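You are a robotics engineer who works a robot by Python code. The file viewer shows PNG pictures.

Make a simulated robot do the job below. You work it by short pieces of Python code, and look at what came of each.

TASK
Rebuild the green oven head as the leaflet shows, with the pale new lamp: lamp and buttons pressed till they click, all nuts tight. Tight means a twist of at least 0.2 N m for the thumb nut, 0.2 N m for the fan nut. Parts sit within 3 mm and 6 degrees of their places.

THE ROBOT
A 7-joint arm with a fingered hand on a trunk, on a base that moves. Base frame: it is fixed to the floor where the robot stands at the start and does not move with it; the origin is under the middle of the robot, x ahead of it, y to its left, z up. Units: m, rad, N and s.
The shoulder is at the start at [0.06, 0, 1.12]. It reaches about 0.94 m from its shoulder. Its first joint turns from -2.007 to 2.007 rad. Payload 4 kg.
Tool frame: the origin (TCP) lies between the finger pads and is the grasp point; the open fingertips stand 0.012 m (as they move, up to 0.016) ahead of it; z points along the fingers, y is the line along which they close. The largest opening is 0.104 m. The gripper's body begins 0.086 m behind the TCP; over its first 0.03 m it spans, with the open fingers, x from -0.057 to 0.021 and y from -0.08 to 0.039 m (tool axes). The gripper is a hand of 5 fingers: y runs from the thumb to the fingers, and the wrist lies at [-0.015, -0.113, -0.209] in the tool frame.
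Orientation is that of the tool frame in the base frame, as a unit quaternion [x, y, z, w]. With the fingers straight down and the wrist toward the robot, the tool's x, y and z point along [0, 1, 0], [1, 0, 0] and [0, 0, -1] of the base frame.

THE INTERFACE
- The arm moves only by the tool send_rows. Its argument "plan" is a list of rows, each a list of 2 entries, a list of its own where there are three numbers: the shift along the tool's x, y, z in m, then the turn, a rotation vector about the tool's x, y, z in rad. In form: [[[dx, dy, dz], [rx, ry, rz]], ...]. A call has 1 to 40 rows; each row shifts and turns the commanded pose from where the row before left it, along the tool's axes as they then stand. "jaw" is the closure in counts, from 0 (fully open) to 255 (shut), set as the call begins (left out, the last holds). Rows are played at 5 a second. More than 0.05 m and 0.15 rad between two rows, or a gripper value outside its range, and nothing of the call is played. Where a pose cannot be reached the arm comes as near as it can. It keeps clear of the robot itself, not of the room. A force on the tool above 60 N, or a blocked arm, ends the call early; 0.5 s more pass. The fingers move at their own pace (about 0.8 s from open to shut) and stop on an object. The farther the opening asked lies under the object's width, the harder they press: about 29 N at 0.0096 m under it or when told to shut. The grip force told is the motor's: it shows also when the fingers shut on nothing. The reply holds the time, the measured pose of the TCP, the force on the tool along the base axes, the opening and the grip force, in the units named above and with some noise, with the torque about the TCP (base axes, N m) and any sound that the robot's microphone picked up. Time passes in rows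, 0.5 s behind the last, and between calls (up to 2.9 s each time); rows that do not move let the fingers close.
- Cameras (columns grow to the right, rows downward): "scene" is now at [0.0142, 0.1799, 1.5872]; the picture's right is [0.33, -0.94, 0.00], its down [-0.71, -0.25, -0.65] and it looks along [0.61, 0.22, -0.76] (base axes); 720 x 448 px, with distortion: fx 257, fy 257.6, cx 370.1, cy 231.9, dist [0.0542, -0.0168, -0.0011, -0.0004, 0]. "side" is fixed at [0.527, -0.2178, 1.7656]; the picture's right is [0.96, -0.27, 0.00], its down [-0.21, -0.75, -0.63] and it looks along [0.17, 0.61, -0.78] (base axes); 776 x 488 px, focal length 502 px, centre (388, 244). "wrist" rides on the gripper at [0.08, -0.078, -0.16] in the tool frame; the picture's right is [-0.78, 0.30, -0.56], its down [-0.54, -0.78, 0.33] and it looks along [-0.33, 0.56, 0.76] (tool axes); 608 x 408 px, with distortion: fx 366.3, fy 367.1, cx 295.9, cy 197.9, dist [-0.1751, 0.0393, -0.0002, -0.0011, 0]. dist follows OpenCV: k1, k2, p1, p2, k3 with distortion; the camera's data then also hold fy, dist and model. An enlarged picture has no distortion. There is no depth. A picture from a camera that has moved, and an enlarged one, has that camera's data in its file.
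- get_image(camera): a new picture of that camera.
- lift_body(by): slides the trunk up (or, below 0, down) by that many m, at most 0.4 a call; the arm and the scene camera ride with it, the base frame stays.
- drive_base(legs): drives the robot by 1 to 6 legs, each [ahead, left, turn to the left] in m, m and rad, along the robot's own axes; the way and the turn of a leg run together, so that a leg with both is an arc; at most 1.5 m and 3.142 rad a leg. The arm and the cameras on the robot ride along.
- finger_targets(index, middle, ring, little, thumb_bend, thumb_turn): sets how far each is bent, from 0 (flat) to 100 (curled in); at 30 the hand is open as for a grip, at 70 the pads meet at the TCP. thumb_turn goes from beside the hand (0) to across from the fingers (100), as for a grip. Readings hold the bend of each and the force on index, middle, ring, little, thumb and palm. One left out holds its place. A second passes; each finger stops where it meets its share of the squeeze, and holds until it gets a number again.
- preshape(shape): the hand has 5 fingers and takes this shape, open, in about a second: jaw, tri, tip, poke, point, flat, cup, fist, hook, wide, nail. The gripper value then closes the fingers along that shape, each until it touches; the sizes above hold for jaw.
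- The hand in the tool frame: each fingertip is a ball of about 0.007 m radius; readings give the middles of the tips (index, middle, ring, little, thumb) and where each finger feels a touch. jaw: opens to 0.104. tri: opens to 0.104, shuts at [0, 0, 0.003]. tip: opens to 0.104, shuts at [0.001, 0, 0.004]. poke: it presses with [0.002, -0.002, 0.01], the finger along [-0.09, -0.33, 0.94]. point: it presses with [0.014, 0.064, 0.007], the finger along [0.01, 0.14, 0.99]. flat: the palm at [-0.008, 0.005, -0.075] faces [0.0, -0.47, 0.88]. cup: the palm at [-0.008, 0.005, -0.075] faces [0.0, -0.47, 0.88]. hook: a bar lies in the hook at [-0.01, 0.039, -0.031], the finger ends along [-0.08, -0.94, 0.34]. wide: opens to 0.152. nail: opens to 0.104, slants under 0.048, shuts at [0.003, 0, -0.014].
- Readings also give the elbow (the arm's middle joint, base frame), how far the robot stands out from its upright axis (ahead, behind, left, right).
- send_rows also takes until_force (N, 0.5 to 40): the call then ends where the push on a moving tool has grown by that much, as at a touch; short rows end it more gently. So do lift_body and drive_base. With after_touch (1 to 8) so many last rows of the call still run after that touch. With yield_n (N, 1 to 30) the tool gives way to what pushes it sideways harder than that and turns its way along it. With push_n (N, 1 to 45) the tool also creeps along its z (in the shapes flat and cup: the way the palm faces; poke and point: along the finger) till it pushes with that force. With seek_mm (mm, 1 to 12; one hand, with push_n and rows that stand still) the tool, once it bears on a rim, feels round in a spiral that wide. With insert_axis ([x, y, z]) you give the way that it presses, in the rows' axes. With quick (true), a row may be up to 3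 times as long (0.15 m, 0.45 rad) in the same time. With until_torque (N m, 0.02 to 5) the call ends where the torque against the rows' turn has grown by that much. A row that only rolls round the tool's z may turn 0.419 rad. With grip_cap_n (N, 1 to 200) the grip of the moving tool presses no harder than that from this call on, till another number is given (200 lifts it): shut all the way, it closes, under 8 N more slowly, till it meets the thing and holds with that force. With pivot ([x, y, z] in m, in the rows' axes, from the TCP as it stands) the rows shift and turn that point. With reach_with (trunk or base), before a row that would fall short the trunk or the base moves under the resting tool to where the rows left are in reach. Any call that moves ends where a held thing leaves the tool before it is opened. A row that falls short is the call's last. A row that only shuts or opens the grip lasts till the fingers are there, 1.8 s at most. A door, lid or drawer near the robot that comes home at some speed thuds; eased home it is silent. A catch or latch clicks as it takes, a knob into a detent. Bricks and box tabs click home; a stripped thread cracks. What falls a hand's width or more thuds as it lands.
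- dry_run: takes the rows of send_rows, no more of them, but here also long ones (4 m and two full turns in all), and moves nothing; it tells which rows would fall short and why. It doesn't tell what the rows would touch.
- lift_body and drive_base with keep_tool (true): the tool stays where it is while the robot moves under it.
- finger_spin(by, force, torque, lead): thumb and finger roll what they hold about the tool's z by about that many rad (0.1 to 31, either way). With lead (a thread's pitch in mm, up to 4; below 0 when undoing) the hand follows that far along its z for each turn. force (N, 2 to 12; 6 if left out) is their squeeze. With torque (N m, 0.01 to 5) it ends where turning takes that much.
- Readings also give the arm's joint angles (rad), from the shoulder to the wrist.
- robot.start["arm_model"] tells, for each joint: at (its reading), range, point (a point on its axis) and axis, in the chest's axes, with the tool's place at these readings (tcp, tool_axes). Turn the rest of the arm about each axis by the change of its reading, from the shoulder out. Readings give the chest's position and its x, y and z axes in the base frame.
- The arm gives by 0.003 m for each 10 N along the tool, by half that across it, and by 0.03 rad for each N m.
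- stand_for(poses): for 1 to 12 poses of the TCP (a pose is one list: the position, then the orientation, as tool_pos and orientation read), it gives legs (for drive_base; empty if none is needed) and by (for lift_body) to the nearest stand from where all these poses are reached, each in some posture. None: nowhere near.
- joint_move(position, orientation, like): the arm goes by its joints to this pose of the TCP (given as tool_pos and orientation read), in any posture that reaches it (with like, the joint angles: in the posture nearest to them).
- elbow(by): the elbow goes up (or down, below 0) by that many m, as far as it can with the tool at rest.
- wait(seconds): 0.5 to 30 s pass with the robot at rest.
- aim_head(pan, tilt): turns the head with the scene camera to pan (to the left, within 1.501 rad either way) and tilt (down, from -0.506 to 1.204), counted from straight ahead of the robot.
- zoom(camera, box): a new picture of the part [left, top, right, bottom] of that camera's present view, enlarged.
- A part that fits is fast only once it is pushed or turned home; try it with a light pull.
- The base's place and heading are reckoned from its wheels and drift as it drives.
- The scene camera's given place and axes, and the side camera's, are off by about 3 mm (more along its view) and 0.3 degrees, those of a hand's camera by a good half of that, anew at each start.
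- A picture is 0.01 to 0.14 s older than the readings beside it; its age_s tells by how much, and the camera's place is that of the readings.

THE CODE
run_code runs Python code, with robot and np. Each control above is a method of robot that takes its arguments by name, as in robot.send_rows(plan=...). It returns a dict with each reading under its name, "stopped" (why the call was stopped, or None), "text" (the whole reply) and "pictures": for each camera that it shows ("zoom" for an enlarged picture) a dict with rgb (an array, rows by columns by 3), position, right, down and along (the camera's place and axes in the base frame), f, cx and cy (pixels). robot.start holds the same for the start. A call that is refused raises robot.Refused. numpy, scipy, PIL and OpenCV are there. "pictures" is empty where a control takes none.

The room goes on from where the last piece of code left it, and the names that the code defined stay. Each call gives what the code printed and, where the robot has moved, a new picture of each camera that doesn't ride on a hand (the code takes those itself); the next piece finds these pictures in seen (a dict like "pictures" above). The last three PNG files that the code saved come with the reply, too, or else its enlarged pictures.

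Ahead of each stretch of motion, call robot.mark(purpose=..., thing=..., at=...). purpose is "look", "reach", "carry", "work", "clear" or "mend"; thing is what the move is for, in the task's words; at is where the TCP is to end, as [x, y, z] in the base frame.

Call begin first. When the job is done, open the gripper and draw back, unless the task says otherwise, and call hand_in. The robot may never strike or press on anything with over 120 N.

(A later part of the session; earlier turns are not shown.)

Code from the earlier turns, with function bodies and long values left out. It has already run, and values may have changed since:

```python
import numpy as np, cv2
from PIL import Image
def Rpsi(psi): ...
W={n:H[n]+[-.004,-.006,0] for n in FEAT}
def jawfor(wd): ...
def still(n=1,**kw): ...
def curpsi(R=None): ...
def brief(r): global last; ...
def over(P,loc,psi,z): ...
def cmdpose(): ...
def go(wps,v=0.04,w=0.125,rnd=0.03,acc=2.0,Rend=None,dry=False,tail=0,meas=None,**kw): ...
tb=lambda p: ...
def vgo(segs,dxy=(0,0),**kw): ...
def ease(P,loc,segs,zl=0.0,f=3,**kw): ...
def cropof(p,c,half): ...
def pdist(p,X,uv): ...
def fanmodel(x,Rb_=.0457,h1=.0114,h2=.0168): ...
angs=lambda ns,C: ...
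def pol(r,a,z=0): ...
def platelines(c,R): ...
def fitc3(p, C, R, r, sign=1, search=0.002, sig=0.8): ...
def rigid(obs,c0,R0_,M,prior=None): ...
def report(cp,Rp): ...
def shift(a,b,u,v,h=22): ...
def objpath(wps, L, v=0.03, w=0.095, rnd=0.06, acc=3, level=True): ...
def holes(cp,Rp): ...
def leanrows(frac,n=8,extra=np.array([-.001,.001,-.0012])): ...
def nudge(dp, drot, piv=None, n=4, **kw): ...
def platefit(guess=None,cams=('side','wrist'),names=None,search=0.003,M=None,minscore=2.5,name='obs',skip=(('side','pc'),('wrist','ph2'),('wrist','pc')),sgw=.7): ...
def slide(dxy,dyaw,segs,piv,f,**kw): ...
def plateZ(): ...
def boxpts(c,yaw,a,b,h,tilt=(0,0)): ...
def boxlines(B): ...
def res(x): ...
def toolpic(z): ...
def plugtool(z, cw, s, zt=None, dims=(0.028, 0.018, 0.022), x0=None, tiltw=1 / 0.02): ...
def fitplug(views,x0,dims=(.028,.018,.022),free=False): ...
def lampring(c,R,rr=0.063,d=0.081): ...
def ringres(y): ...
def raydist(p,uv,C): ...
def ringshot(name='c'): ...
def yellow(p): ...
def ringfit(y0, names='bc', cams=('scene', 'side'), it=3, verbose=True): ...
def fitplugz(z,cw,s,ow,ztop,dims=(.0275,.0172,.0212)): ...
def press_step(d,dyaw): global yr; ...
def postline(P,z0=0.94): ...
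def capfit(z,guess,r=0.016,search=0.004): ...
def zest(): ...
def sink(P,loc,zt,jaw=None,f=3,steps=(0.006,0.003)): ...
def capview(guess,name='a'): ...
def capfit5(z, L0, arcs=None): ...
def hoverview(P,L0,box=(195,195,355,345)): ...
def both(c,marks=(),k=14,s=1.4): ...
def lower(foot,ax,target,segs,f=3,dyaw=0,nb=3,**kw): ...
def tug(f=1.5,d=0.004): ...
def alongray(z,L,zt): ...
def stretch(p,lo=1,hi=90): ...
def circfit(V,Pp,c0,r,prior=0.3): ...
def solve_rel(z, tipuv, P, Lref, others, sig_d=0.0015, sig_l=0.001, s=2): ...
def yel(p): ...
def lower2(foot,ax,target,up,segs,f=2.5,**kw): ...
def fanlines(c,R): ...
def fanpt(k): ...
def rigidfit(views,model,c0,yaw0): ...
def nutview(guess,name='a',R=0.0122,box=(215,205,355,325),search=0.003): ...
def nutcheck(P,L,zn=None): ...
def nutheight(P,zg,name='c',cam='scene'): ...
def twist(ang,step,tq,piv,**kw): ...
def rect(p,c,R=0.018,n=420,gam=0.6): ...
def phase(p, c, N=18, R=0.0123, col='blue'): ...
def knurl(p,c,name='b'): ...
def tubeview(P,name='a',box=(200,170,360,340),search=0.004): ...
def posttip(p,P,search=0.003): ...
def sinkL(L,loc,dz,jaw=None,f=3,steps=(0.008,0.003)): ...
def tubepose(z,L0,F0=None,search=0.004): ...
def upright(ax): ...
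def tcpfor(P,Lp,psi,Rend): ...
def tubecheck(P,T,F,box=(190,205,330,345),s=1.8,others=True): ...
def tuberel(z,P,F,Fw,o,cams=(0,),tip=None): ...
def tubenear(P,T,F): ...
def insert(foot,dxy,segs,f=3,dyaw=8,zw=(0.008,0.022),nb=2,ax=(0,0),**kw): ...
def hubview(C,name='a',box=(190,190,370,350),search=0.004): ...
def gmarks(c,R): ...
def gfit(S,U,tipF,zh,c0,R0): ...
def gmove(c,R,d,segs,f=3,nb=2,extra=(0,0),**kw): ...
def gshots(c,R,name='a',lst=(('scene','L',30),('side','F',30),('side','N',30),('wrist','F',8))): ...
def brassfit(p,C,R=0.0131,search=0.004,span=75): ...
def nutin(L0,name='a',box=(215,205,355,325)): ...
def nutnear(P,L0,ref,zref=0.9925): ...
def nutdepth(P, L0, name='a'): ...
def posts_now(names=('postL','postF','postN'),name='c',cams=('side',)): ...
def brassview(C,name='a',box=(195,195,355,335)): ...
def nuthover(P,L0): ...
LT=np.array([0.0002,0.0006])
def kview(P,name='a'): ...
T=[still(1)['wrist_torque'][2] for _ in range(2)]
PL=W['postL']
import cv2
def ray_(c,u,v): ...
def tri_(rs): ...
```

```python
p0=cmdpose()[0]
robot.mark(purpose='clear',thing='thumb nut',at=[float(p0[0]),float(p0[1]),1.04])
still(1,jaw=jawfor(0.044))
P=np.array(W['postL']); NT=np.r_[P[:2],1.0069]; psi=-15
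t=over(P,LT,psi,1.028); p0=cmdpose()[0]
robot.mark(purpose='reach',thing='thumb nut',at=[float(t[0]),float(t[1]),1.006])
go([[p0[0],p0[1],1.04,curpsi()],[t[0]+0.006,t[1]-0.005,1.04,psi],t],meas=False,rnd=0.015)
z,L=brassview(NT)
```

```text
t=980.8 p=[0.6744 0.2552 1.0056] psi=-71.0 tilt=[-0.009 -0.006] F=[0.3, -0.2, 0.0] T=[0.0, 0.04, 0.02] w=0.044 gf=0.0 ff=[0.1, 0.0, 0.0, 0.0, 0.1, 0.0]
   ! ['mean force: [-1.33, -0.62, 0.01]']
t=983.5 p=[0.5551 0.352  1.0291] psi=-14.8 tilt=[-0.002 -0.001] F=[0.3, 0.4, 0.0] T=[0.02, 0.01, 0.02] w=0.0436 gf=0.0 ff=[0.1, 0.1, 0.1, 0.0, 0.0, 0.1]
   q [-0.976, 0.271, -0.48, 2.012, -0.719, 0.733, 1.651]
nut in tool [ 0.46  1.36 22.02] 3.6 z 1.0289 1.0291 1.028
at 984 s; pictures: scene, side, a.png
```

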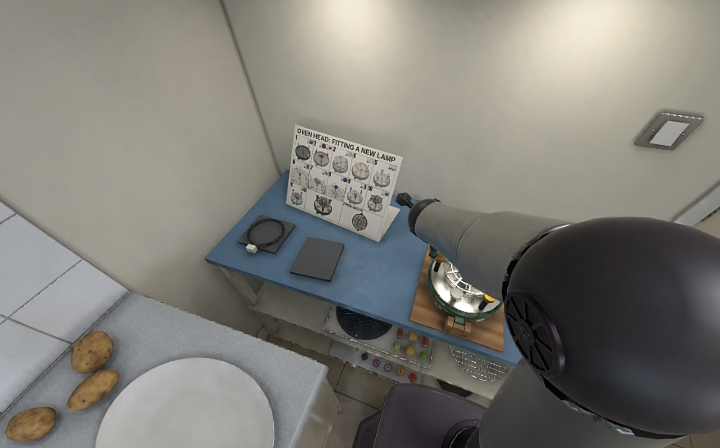

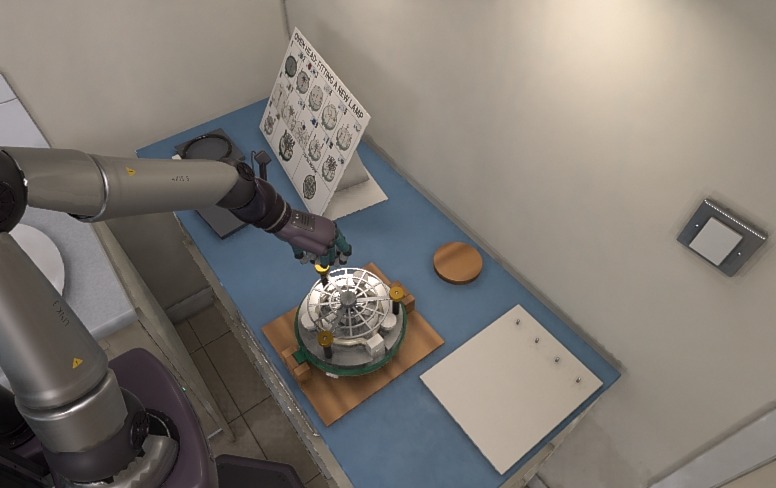

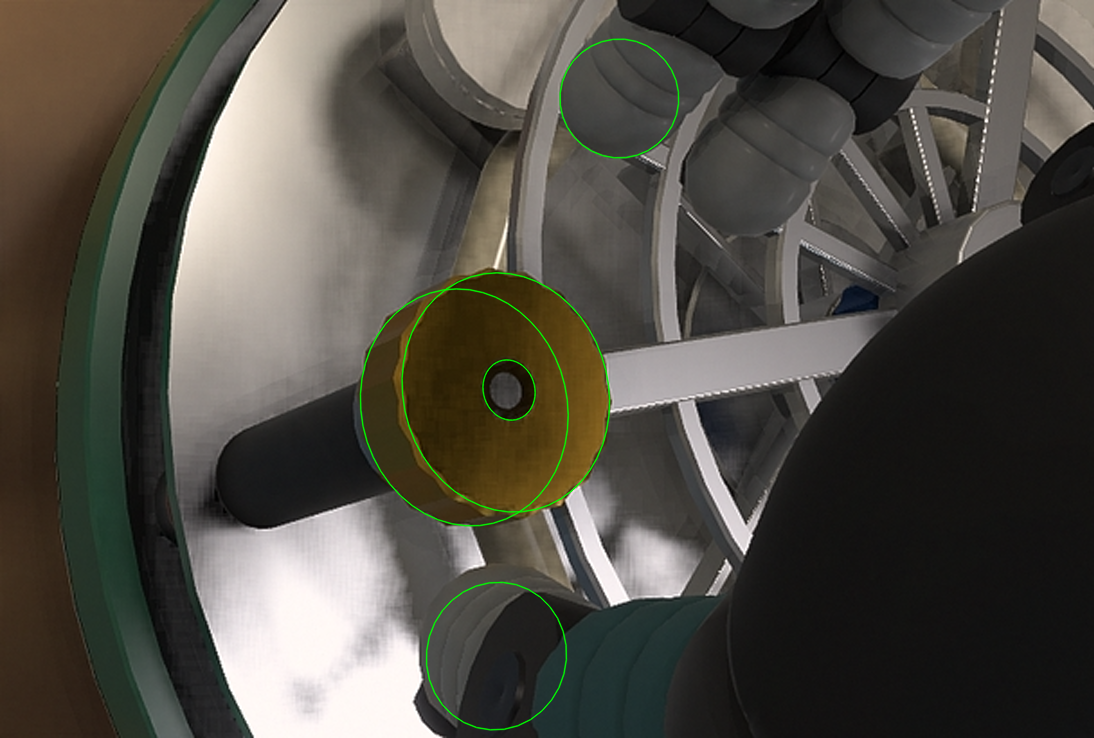

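```python
sinkL(L,LT,zest()-1.0062,steps=(0.006,0.003))
z,L=brassview(NT,box=(215,205,355,325))
```

```text
err [0.8  0.06] down 22.6
t=985.0 p=[0.5579 0.3519 1.0049] psi=-15.0 tilt=[-0.002 -0.001] F=[0.7, -0.9, -0.5] T=[-0.02, 0.03, -0.02] w=0.0436 gf=0.1 ff=[0.0, 0.1, 0.0, 0.0, 0.0, 0.0]
nut in tool [ 0.83 -0.61 -1.62] 3.6 z 1.0053 1.0049 1.005
at 985 s; pictures: scene, side, a.png
```

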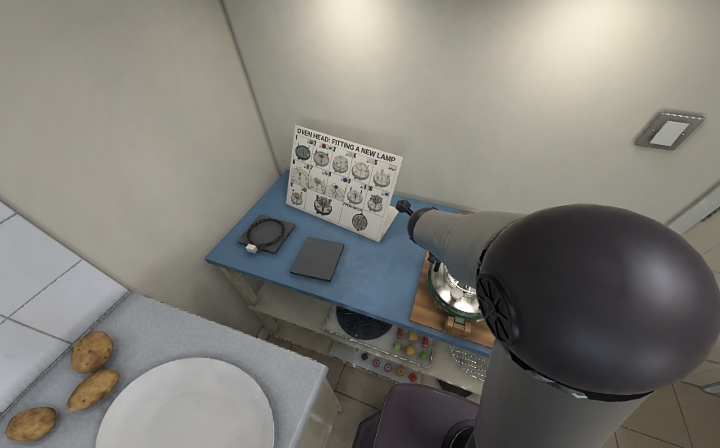

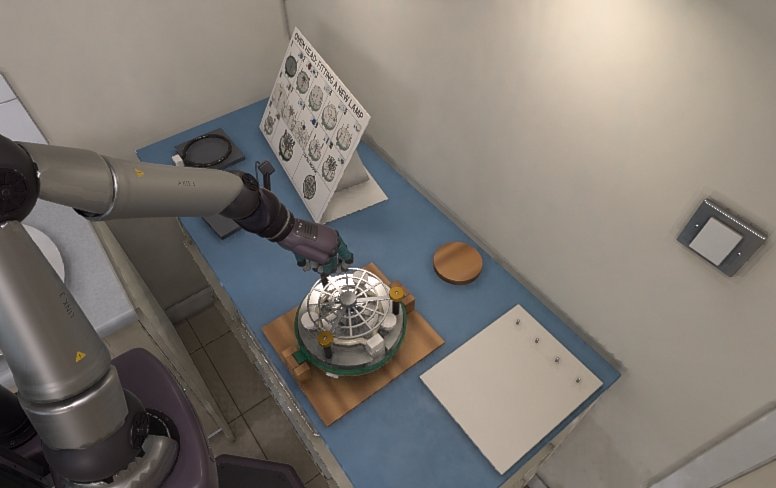

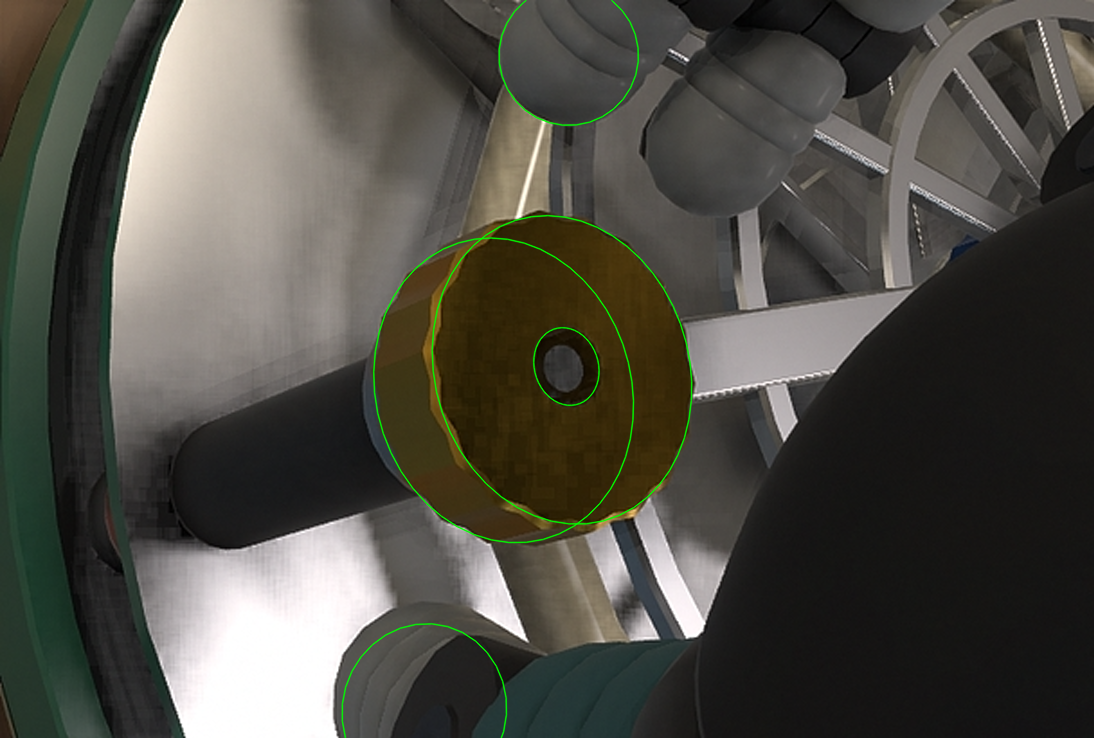

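```python
robot.mark(purpose='work',thing='thumb nut',at=[0.5570,0.3522,1.006])
brief(robot.send_rows(plan=[[[0.0004,-0.0010,-0.0010],[0,0,0]]]+[[[0,0,0],[0,0,0]]]*8,jaw=255,grip_cap_n=22))
print(last['fingertips'],last['joint angles'])
KS=[]; L,F=kview(P)
```

```text
t=987.1 p=[0.5555 0.3535 1.0053] psi=-15.0 tilt=[-0.002 -0.001] F=[-0.3, 1.3, 0.2] T=[-0.02, 0.01, -0.02] w=0.0159 gf=22.1 ff=[8.9, 10.3, 0.0, 0.0, 21.6, 0.1]
   ! ['mean force: [-0.54, 0.65, 0.07]', 'touch: [[0.0068, 0.0114, 0.0041], [-0.0079, 0.0115, 0.0036], -, -, [-0.0002, -0.0107, 0.0031]]']
[[0.0089, 0.0151, 0.0033], [-0.0087, 0.0163, 0.0038], [-0.0256, -0.0072, -0.0629], [-0.0363, -0.0069, -0.0684], [0.0012, -0.0158, 0.0024]] [-0.974, 0.326, -0.485, 2.03, -0.737, 0.67, 1.703]
   post in tool [-0.95  1.24 -0.72] 4.8 F tool [ 1.2 -0.6 -0.2]
at 987 s; pictures: scene, side, b.png, a.png
```

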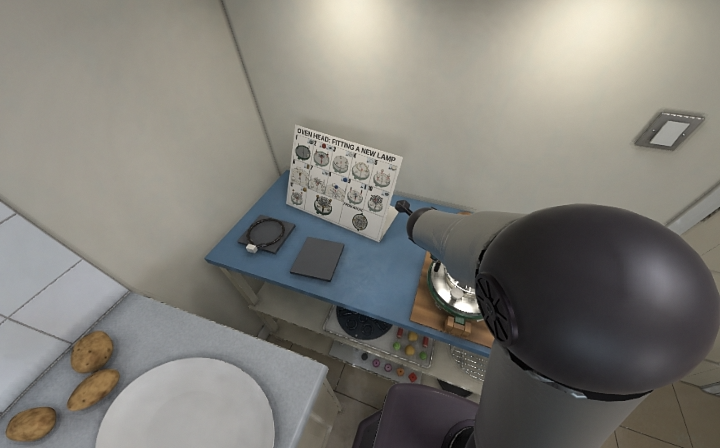

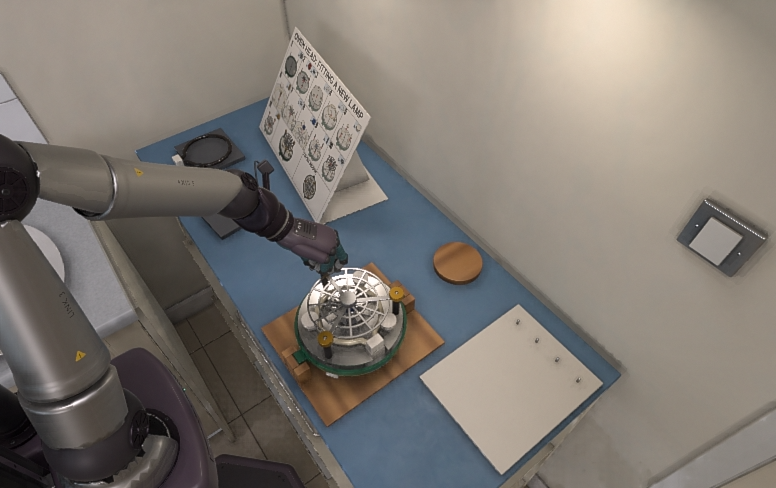

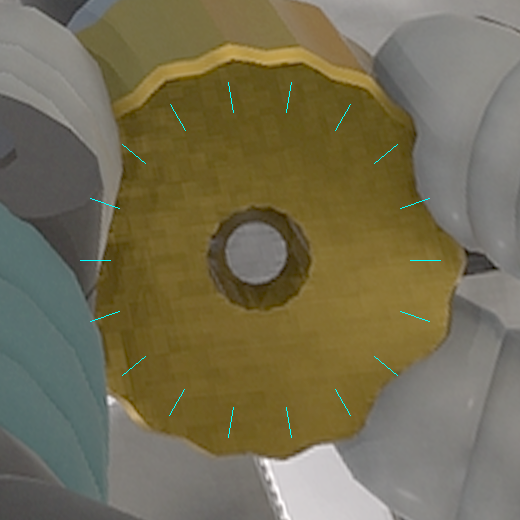

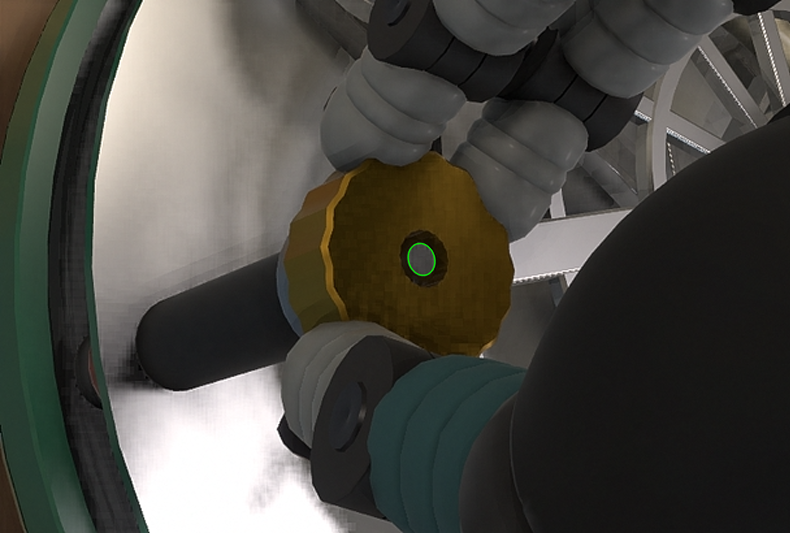

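```python
twist(0.9,0.05,0.29,[-0.0005,0.001,0])
L,F=kview(P)
```

```text
t=992.1 p=[0.5584 0.3546 1.005 ] psi=-51.2 tilt=[ 0.001 -0.002] F=[-0.5, 1.0, 0.1] T=[0.0, -0.01, 0.25] w=0.0159 gf=22.1 ff=[18.0, 13.1, 0.1, 0.1, 22.3, 0.0]
   ! ['touch: [[0.0061, 0.0118, 0.0044], [-0.008, 0.0144, 0.0032], -, -, [0.0008, -0.0105, 0.0027]]', 'stopped in row 14: the torque grew by the amount asked; the commanded pose is now the measured one']
   turned 36.3 q [-0.983, 0.508, -0.506, 1.785, -0.447, 1.086, 2.012] [[0.0089, 0.0137, 0.0036], [-0.011, 0.0167, 0.0033], [-0.0253, -0.0046, -0.0658], [-0.0372, -0.0053, -0.0708], [-0.0001, -0.0164, 0.0033]]
   post in tool [-2.02  1.54 -1.27] 8.2 F tool [ 0.2 -1.1 -0.1]
at 992 s; pictures: scene, side, b.png, a.png
```

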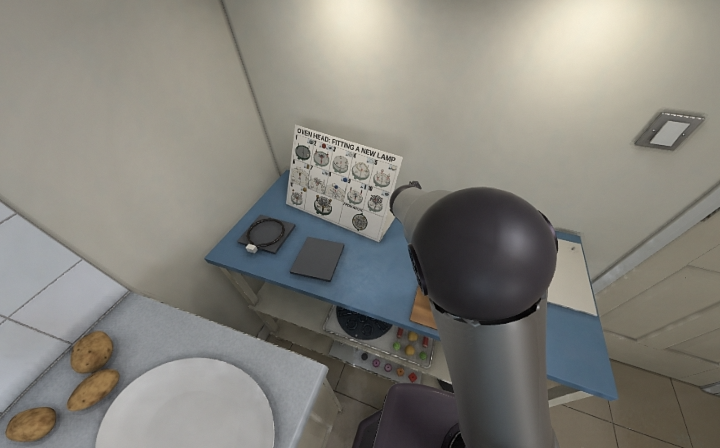

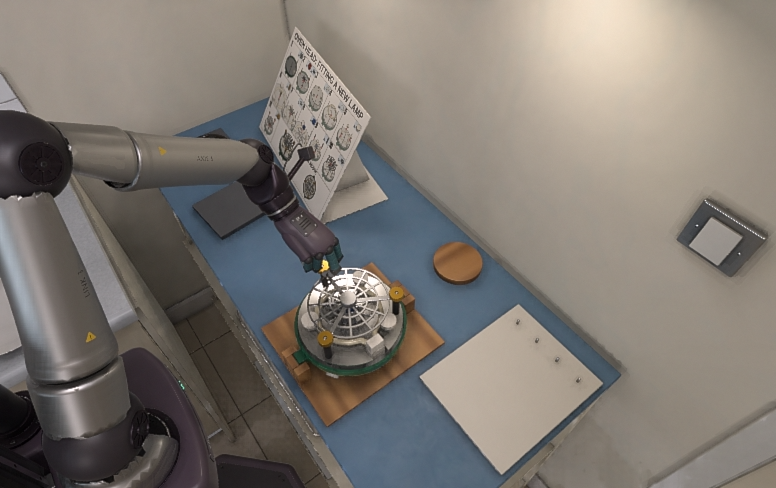

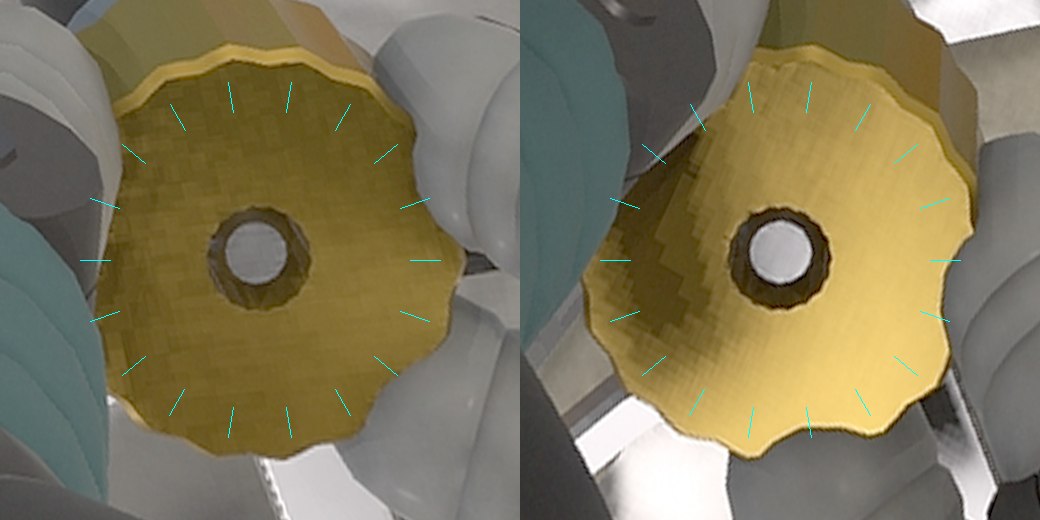

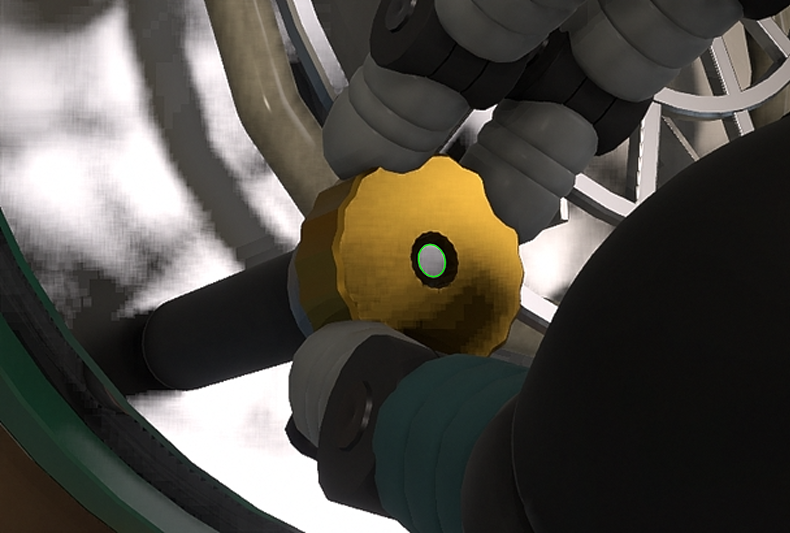

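```python
twist(0.14,0.035,0.09,[-0.0015,0.0013,0],grip_cap_n=25)
T=[still(1)['wrist_torque'][2] for _ in range(2)]; print(T,np.mean(T))
L,F=kview(P)
```

```text
t=993.2 p=[0.5588 0.3546 1.0051] psi=-58.8 tilt=[-0.002  0.001] F=[-0.2, 1.1, 0.0] T=[-0.02, -0.01, 0.31] w=0.0148 gf=25.2 ff=[20.1, 16.6, 0.0, 0.0, 25.5, 0.0]
   ! ['touch: [[0.0056, 0.0107, 0.0033], [-0.0069, 0.0136, 0.0045], -, -, [-0.0001, -0.0107, 0.0034]]']
   turned 7.6 q [-0.974, 0.545, -0.515, 1.733, -0.387, 1.162, 2.079] [[0.0088, 0.0133, 0.0035], [-0.0089, 0.0167, 0.0043], [-0.0253, -0.0046, -0.0658], [-0.0372, -0.0053, -0.0708], [-0.001, -0.0159, 0.0031]]
t=993.6 p=[0.5588 0.3547 1.0051] psi=-58.9 tilt=[-0.003  0.003] F=[-1.2, 0.6, -0.1] T=[0.01, 0.02, 0.28] w=0.0147 gf=25.0 ff=[19.5, 15.4, 0.1, 0.1, 25.2, 0.1]
   ! ['mean force: [-0.74, 0.71, -0.46]', 'touch: [[0.0065, 0.0113, 0.0028], [-0.0067, 0.0139, 0.0045], -, -, [-0.0003, -0.0107, 0.0028]]']
t=994.4 p=[0.5589 0.3548 1.0051] psi=-58.9 tilt=[-0.001  0.004] F=[0.3, 1.0, -0.2] T=[-0.02, -0.01, 0.29] w=0.0147 gf=25.0 ff=[18.4, 13.0, 0.0, 0.0, 24.6, 0.0]
   ! ['mean force: [-0.27, 0.94, 0.2]', 'touch: [[0.0063, 0.0109, 0.0026], [-0.008, 0.0141, 0.0046], -, -, [0.0005, -0.0108, 0.0028]]']
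[0.28, 0.29] 0.28500000000000003
   post in tool [-2.27  1.74 -1.24] 8.7 F tool [ 0.8 -0.7  0.2]
at 994 s; pictures: scene, side, b.png, a.png
```

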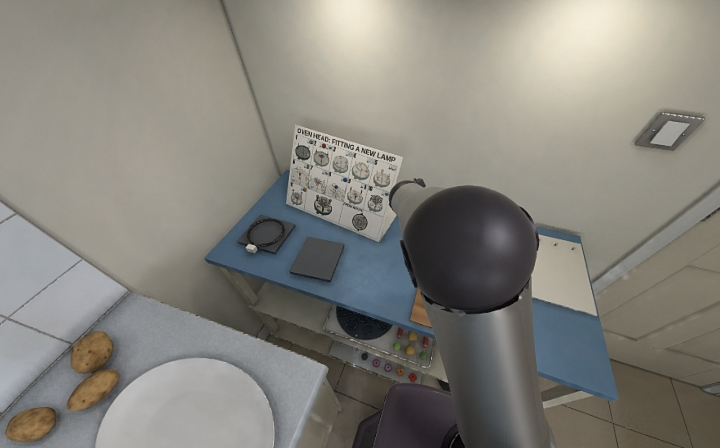

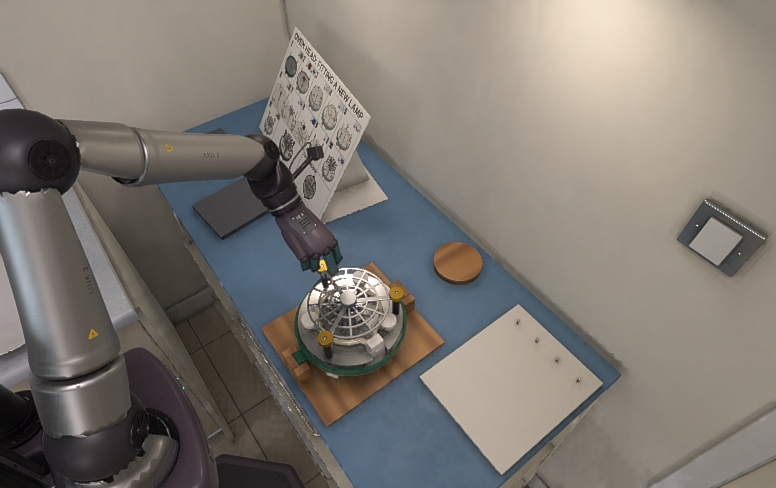

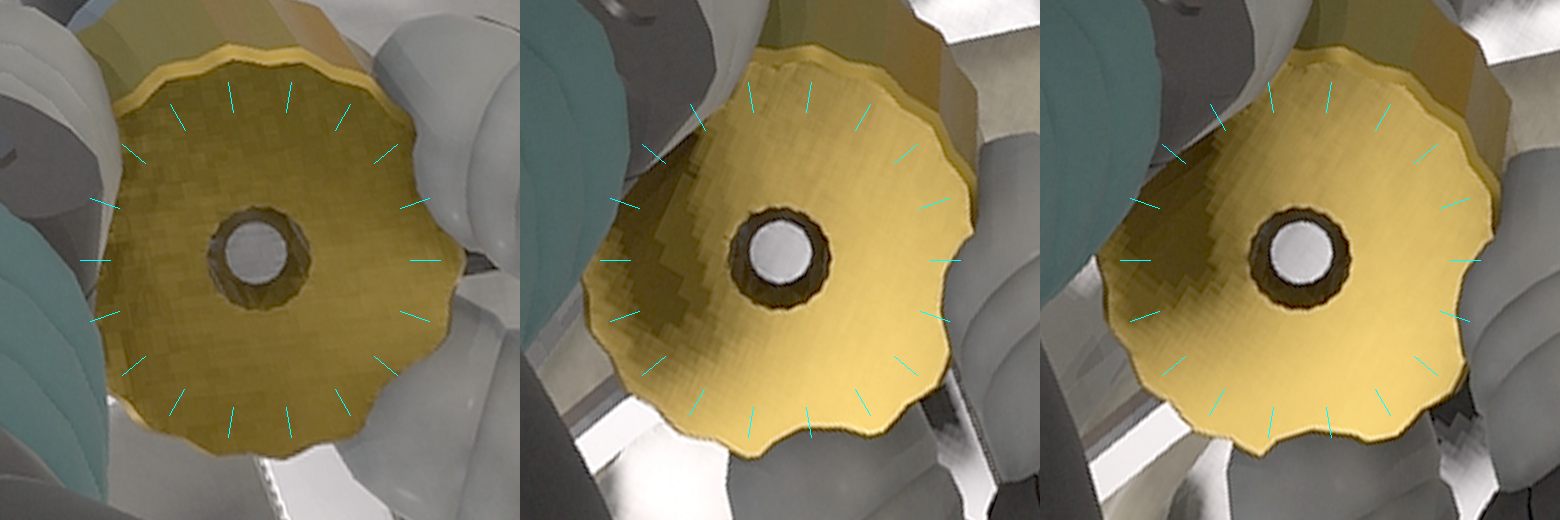

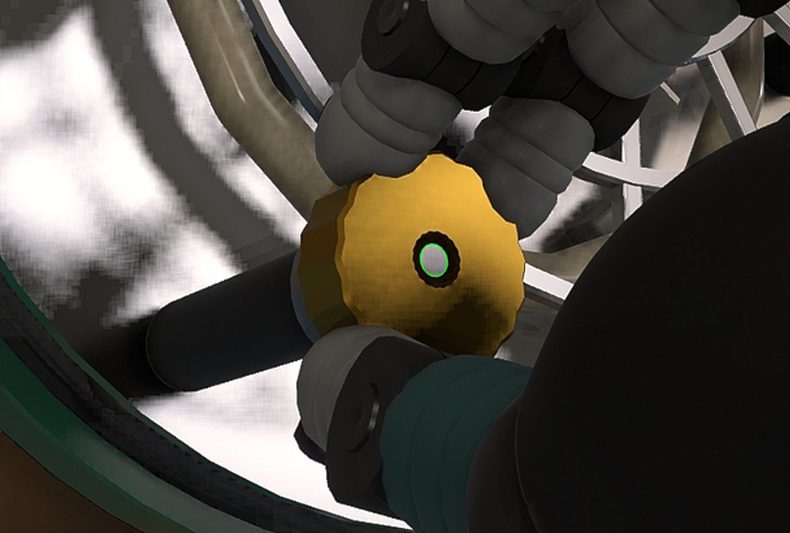

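```python
p0=cmdpose()[0]; a=curpsi()
wps=[[p0[0],p0[1],1.08,a],[0.46,0.36,1.16,a+8]]
print(go(wps,meas=False,rnd=0.03,dry=True))
robot.mark(purpose='clear',thing='oven head',at=[0.46,0.36,1.16])
still(1,jaw=jawfor(0.044))
go(wps,meas=False,rnd=0.03,jaw=0)
w=robot.get_image(camera='wrist')['pictures']['wrist']
Image.fromarray(w['rgb']).resize((1216,816),Image.LANCZOS).save('a.png')
z=robot.zoom(camera='side',box=[270,245,430,395])['pictures']['zoom']
Image.fromarray(z['rgb']).save('b.png')
```

```text
7 every row is in reach
fingertips at the last pose, as now bent (base frame): [[0.475, 0.355, 1.156], [0.463, 0.34, 1.155], [0.438, 0.347, 1.225], [0.428, 0.341, 1.23], [0.449, 0.372, 1.156]]
every row is in reach
fingertips at the last pose, as now bent (base frame): [[0.475, 0.355, 1.156], [0.463, 0.34, 1.155], [0.438, 0.347, 1.225], [0.428, 0.341, 1.23], [0.449, 0.372, 1.156]]
t=996.1 p=[0.5584 0.3532 1.0059] psi=-59.4 tilt=[-0.001  0.002] F=[0.4, -0.6, 1.0] T=[-0.02, -0.01, 0.01] w=0.0441 gf=0.1 ff=[0.0, 0.1, 0.0, 0.0, 0.0, 0.0]
   ! ['mean force: [0.26, 0.69, -0.07]']
t=998.4 p=[0.4586 0.3595 1.1603] psi=-50.8 tilt=[-0.002 -0.001] F=[-0.3, -0.2, 0.1] T=[0.01, 0.0, -0.02] w=0.0988 gf=0.0 ff=[0.0, 0.0, 0.0, 0.0, 0.0, 0.1]
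   q [-1.215, 0.152, -0.459, 1.714, -0.517, 1.585, 2.068]
at 998 s; pictures: scene, side, a.png, b.png
```

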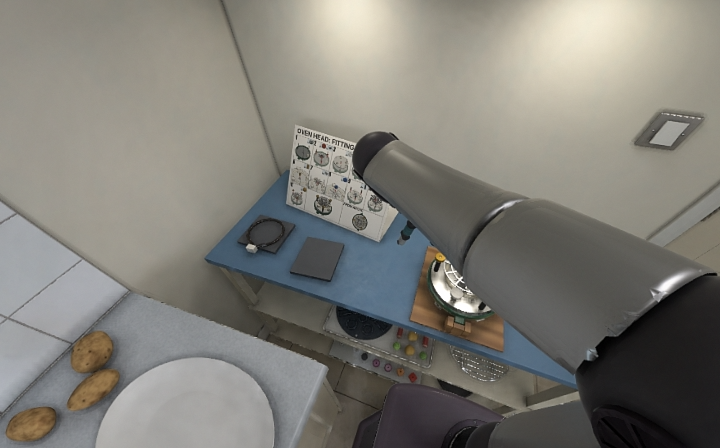

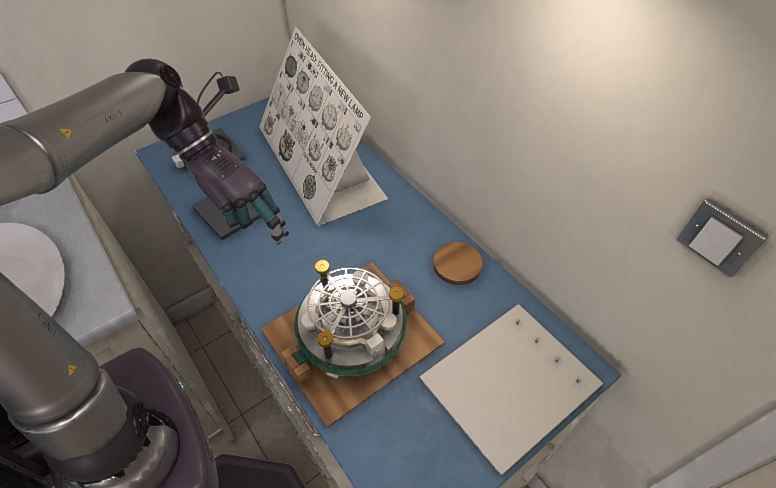

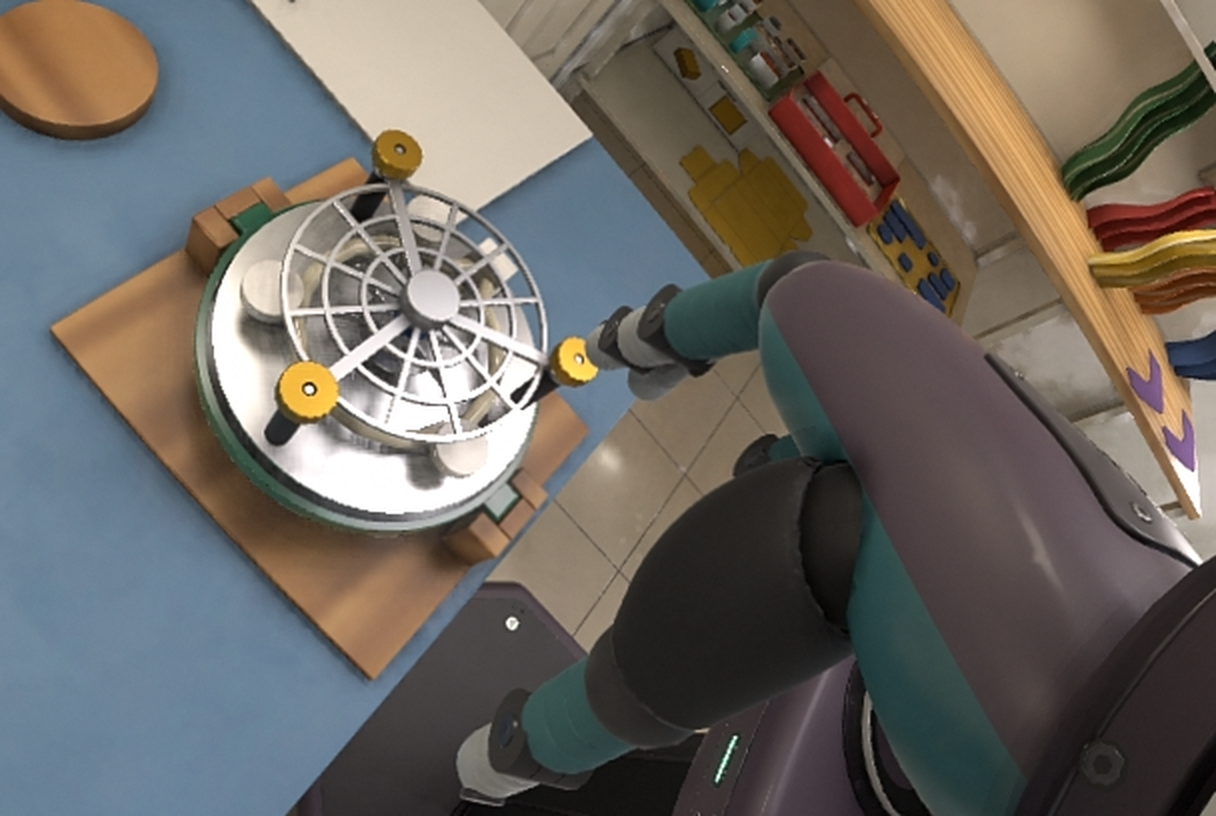

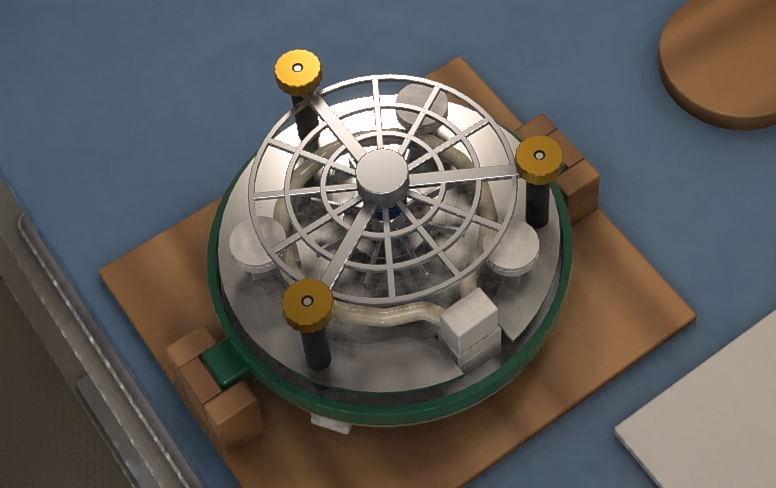

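```python
z1=robot.zoom(camera='wrist',box=[85,55,315,280])['pictures']['zoom']['rgb']
z2=robot.zoom(camera='side',box=[290,290,410,385])['pictures']['zoom']['rgb']
z3=robot.zoom(camera='scene',box=[280,170,400,245])['pictures']['zoom']['rgb']
z4=robot.zoom(camera='side',box=[255,90,375,225])['pictures']['zoom']['rgb']
def H(ims,h=700): return np.hstack([cv2.resize(i,(int(i.shape[1]*h/i.shape[0]),h),interpolation=cv2.INTER_CUBIC) for i in ims])
Image.fromarray(H([z1,z2])).save('a.png')
Image.fromarray(H([z3,z4],600)).save('b.png')
s0=robot.start['pictures']['side']['rgb']; s1=robot.get_image(camera='side')['pictures']['side']['rgb']
Image.fromarray(np.hstack([s0,s1])).save('c.png')
```

```text
at 998 s; pictures: b.png, c.png
```

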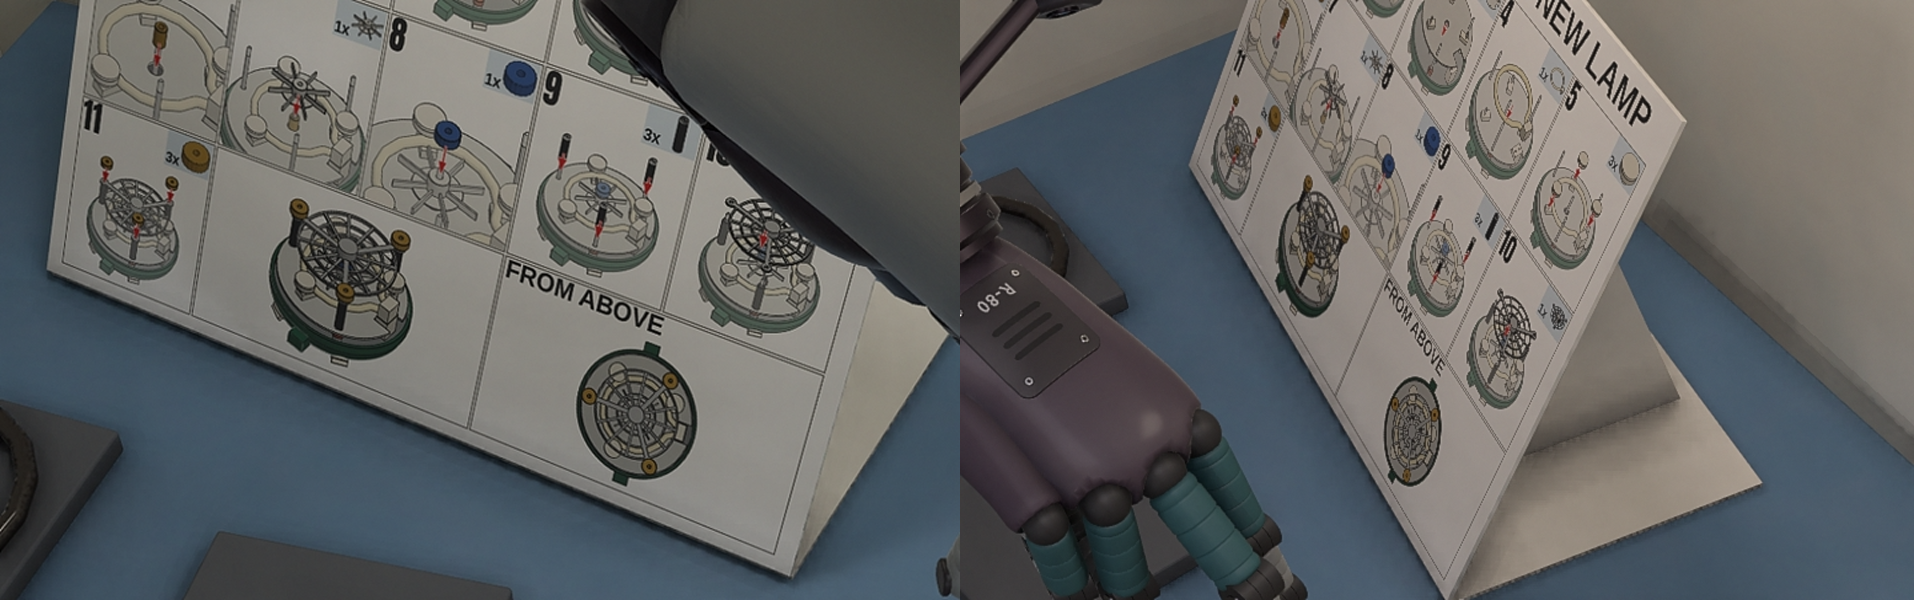

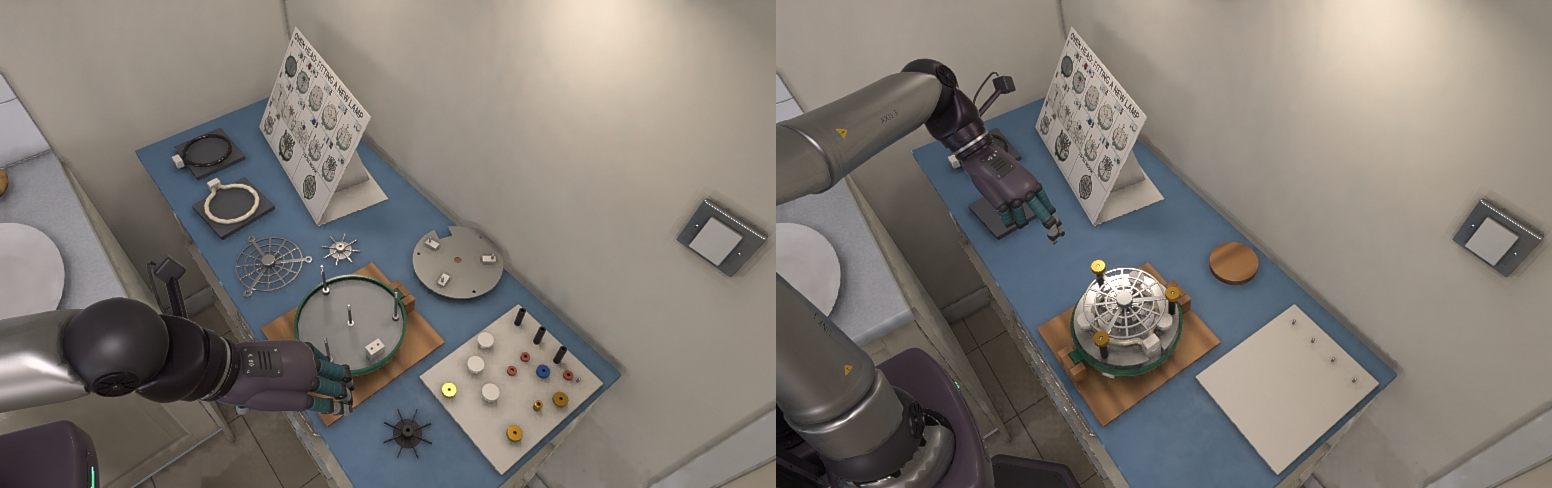

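```python
Image.fromarray(H([z1,z2],640)).save('d.png')
```

```text
at 998 s; pictures: d.png
```

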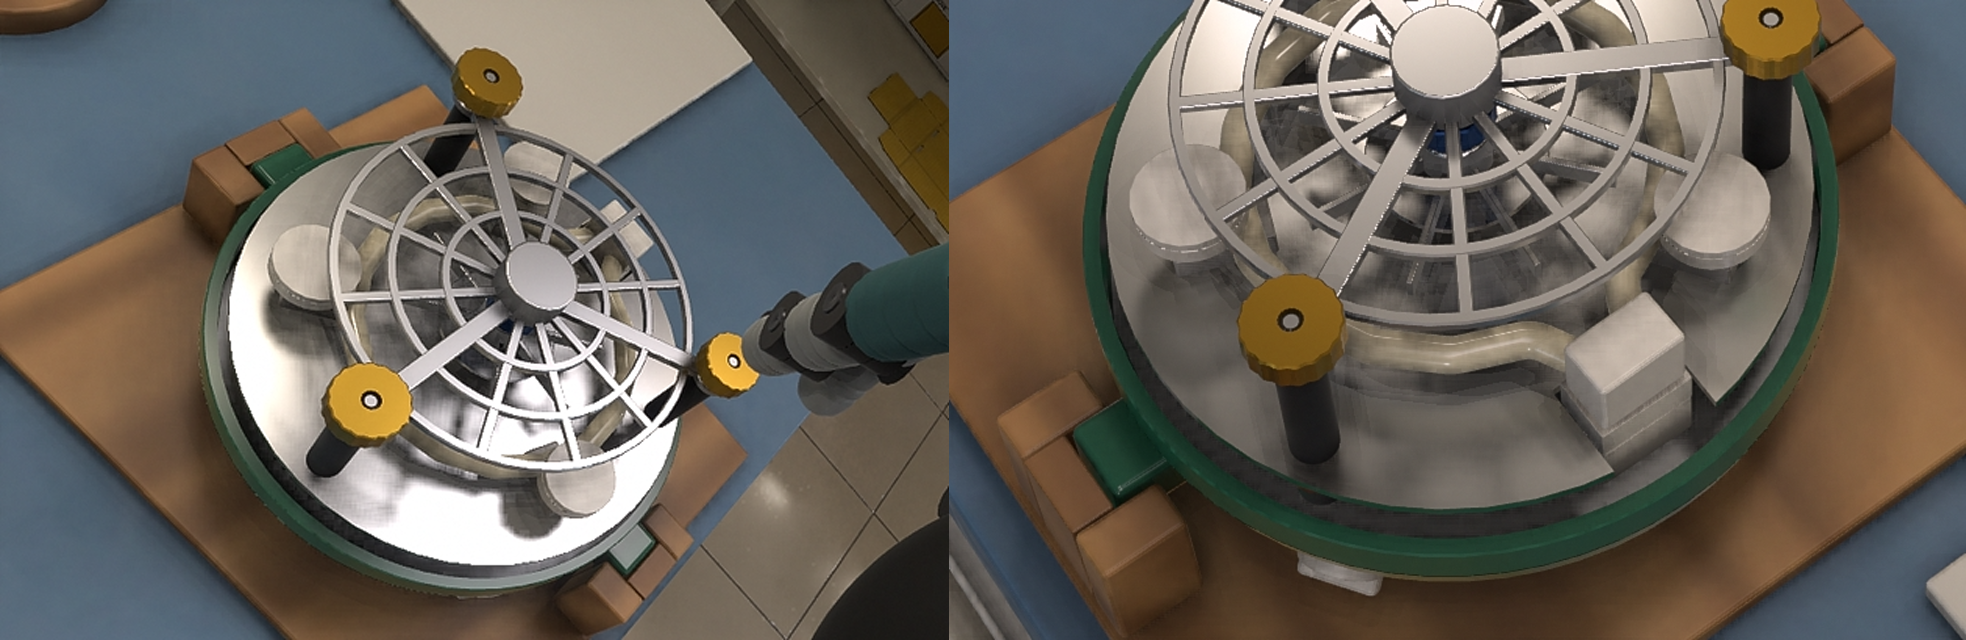

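Request:
hand_in()

```text
Handed in.
```

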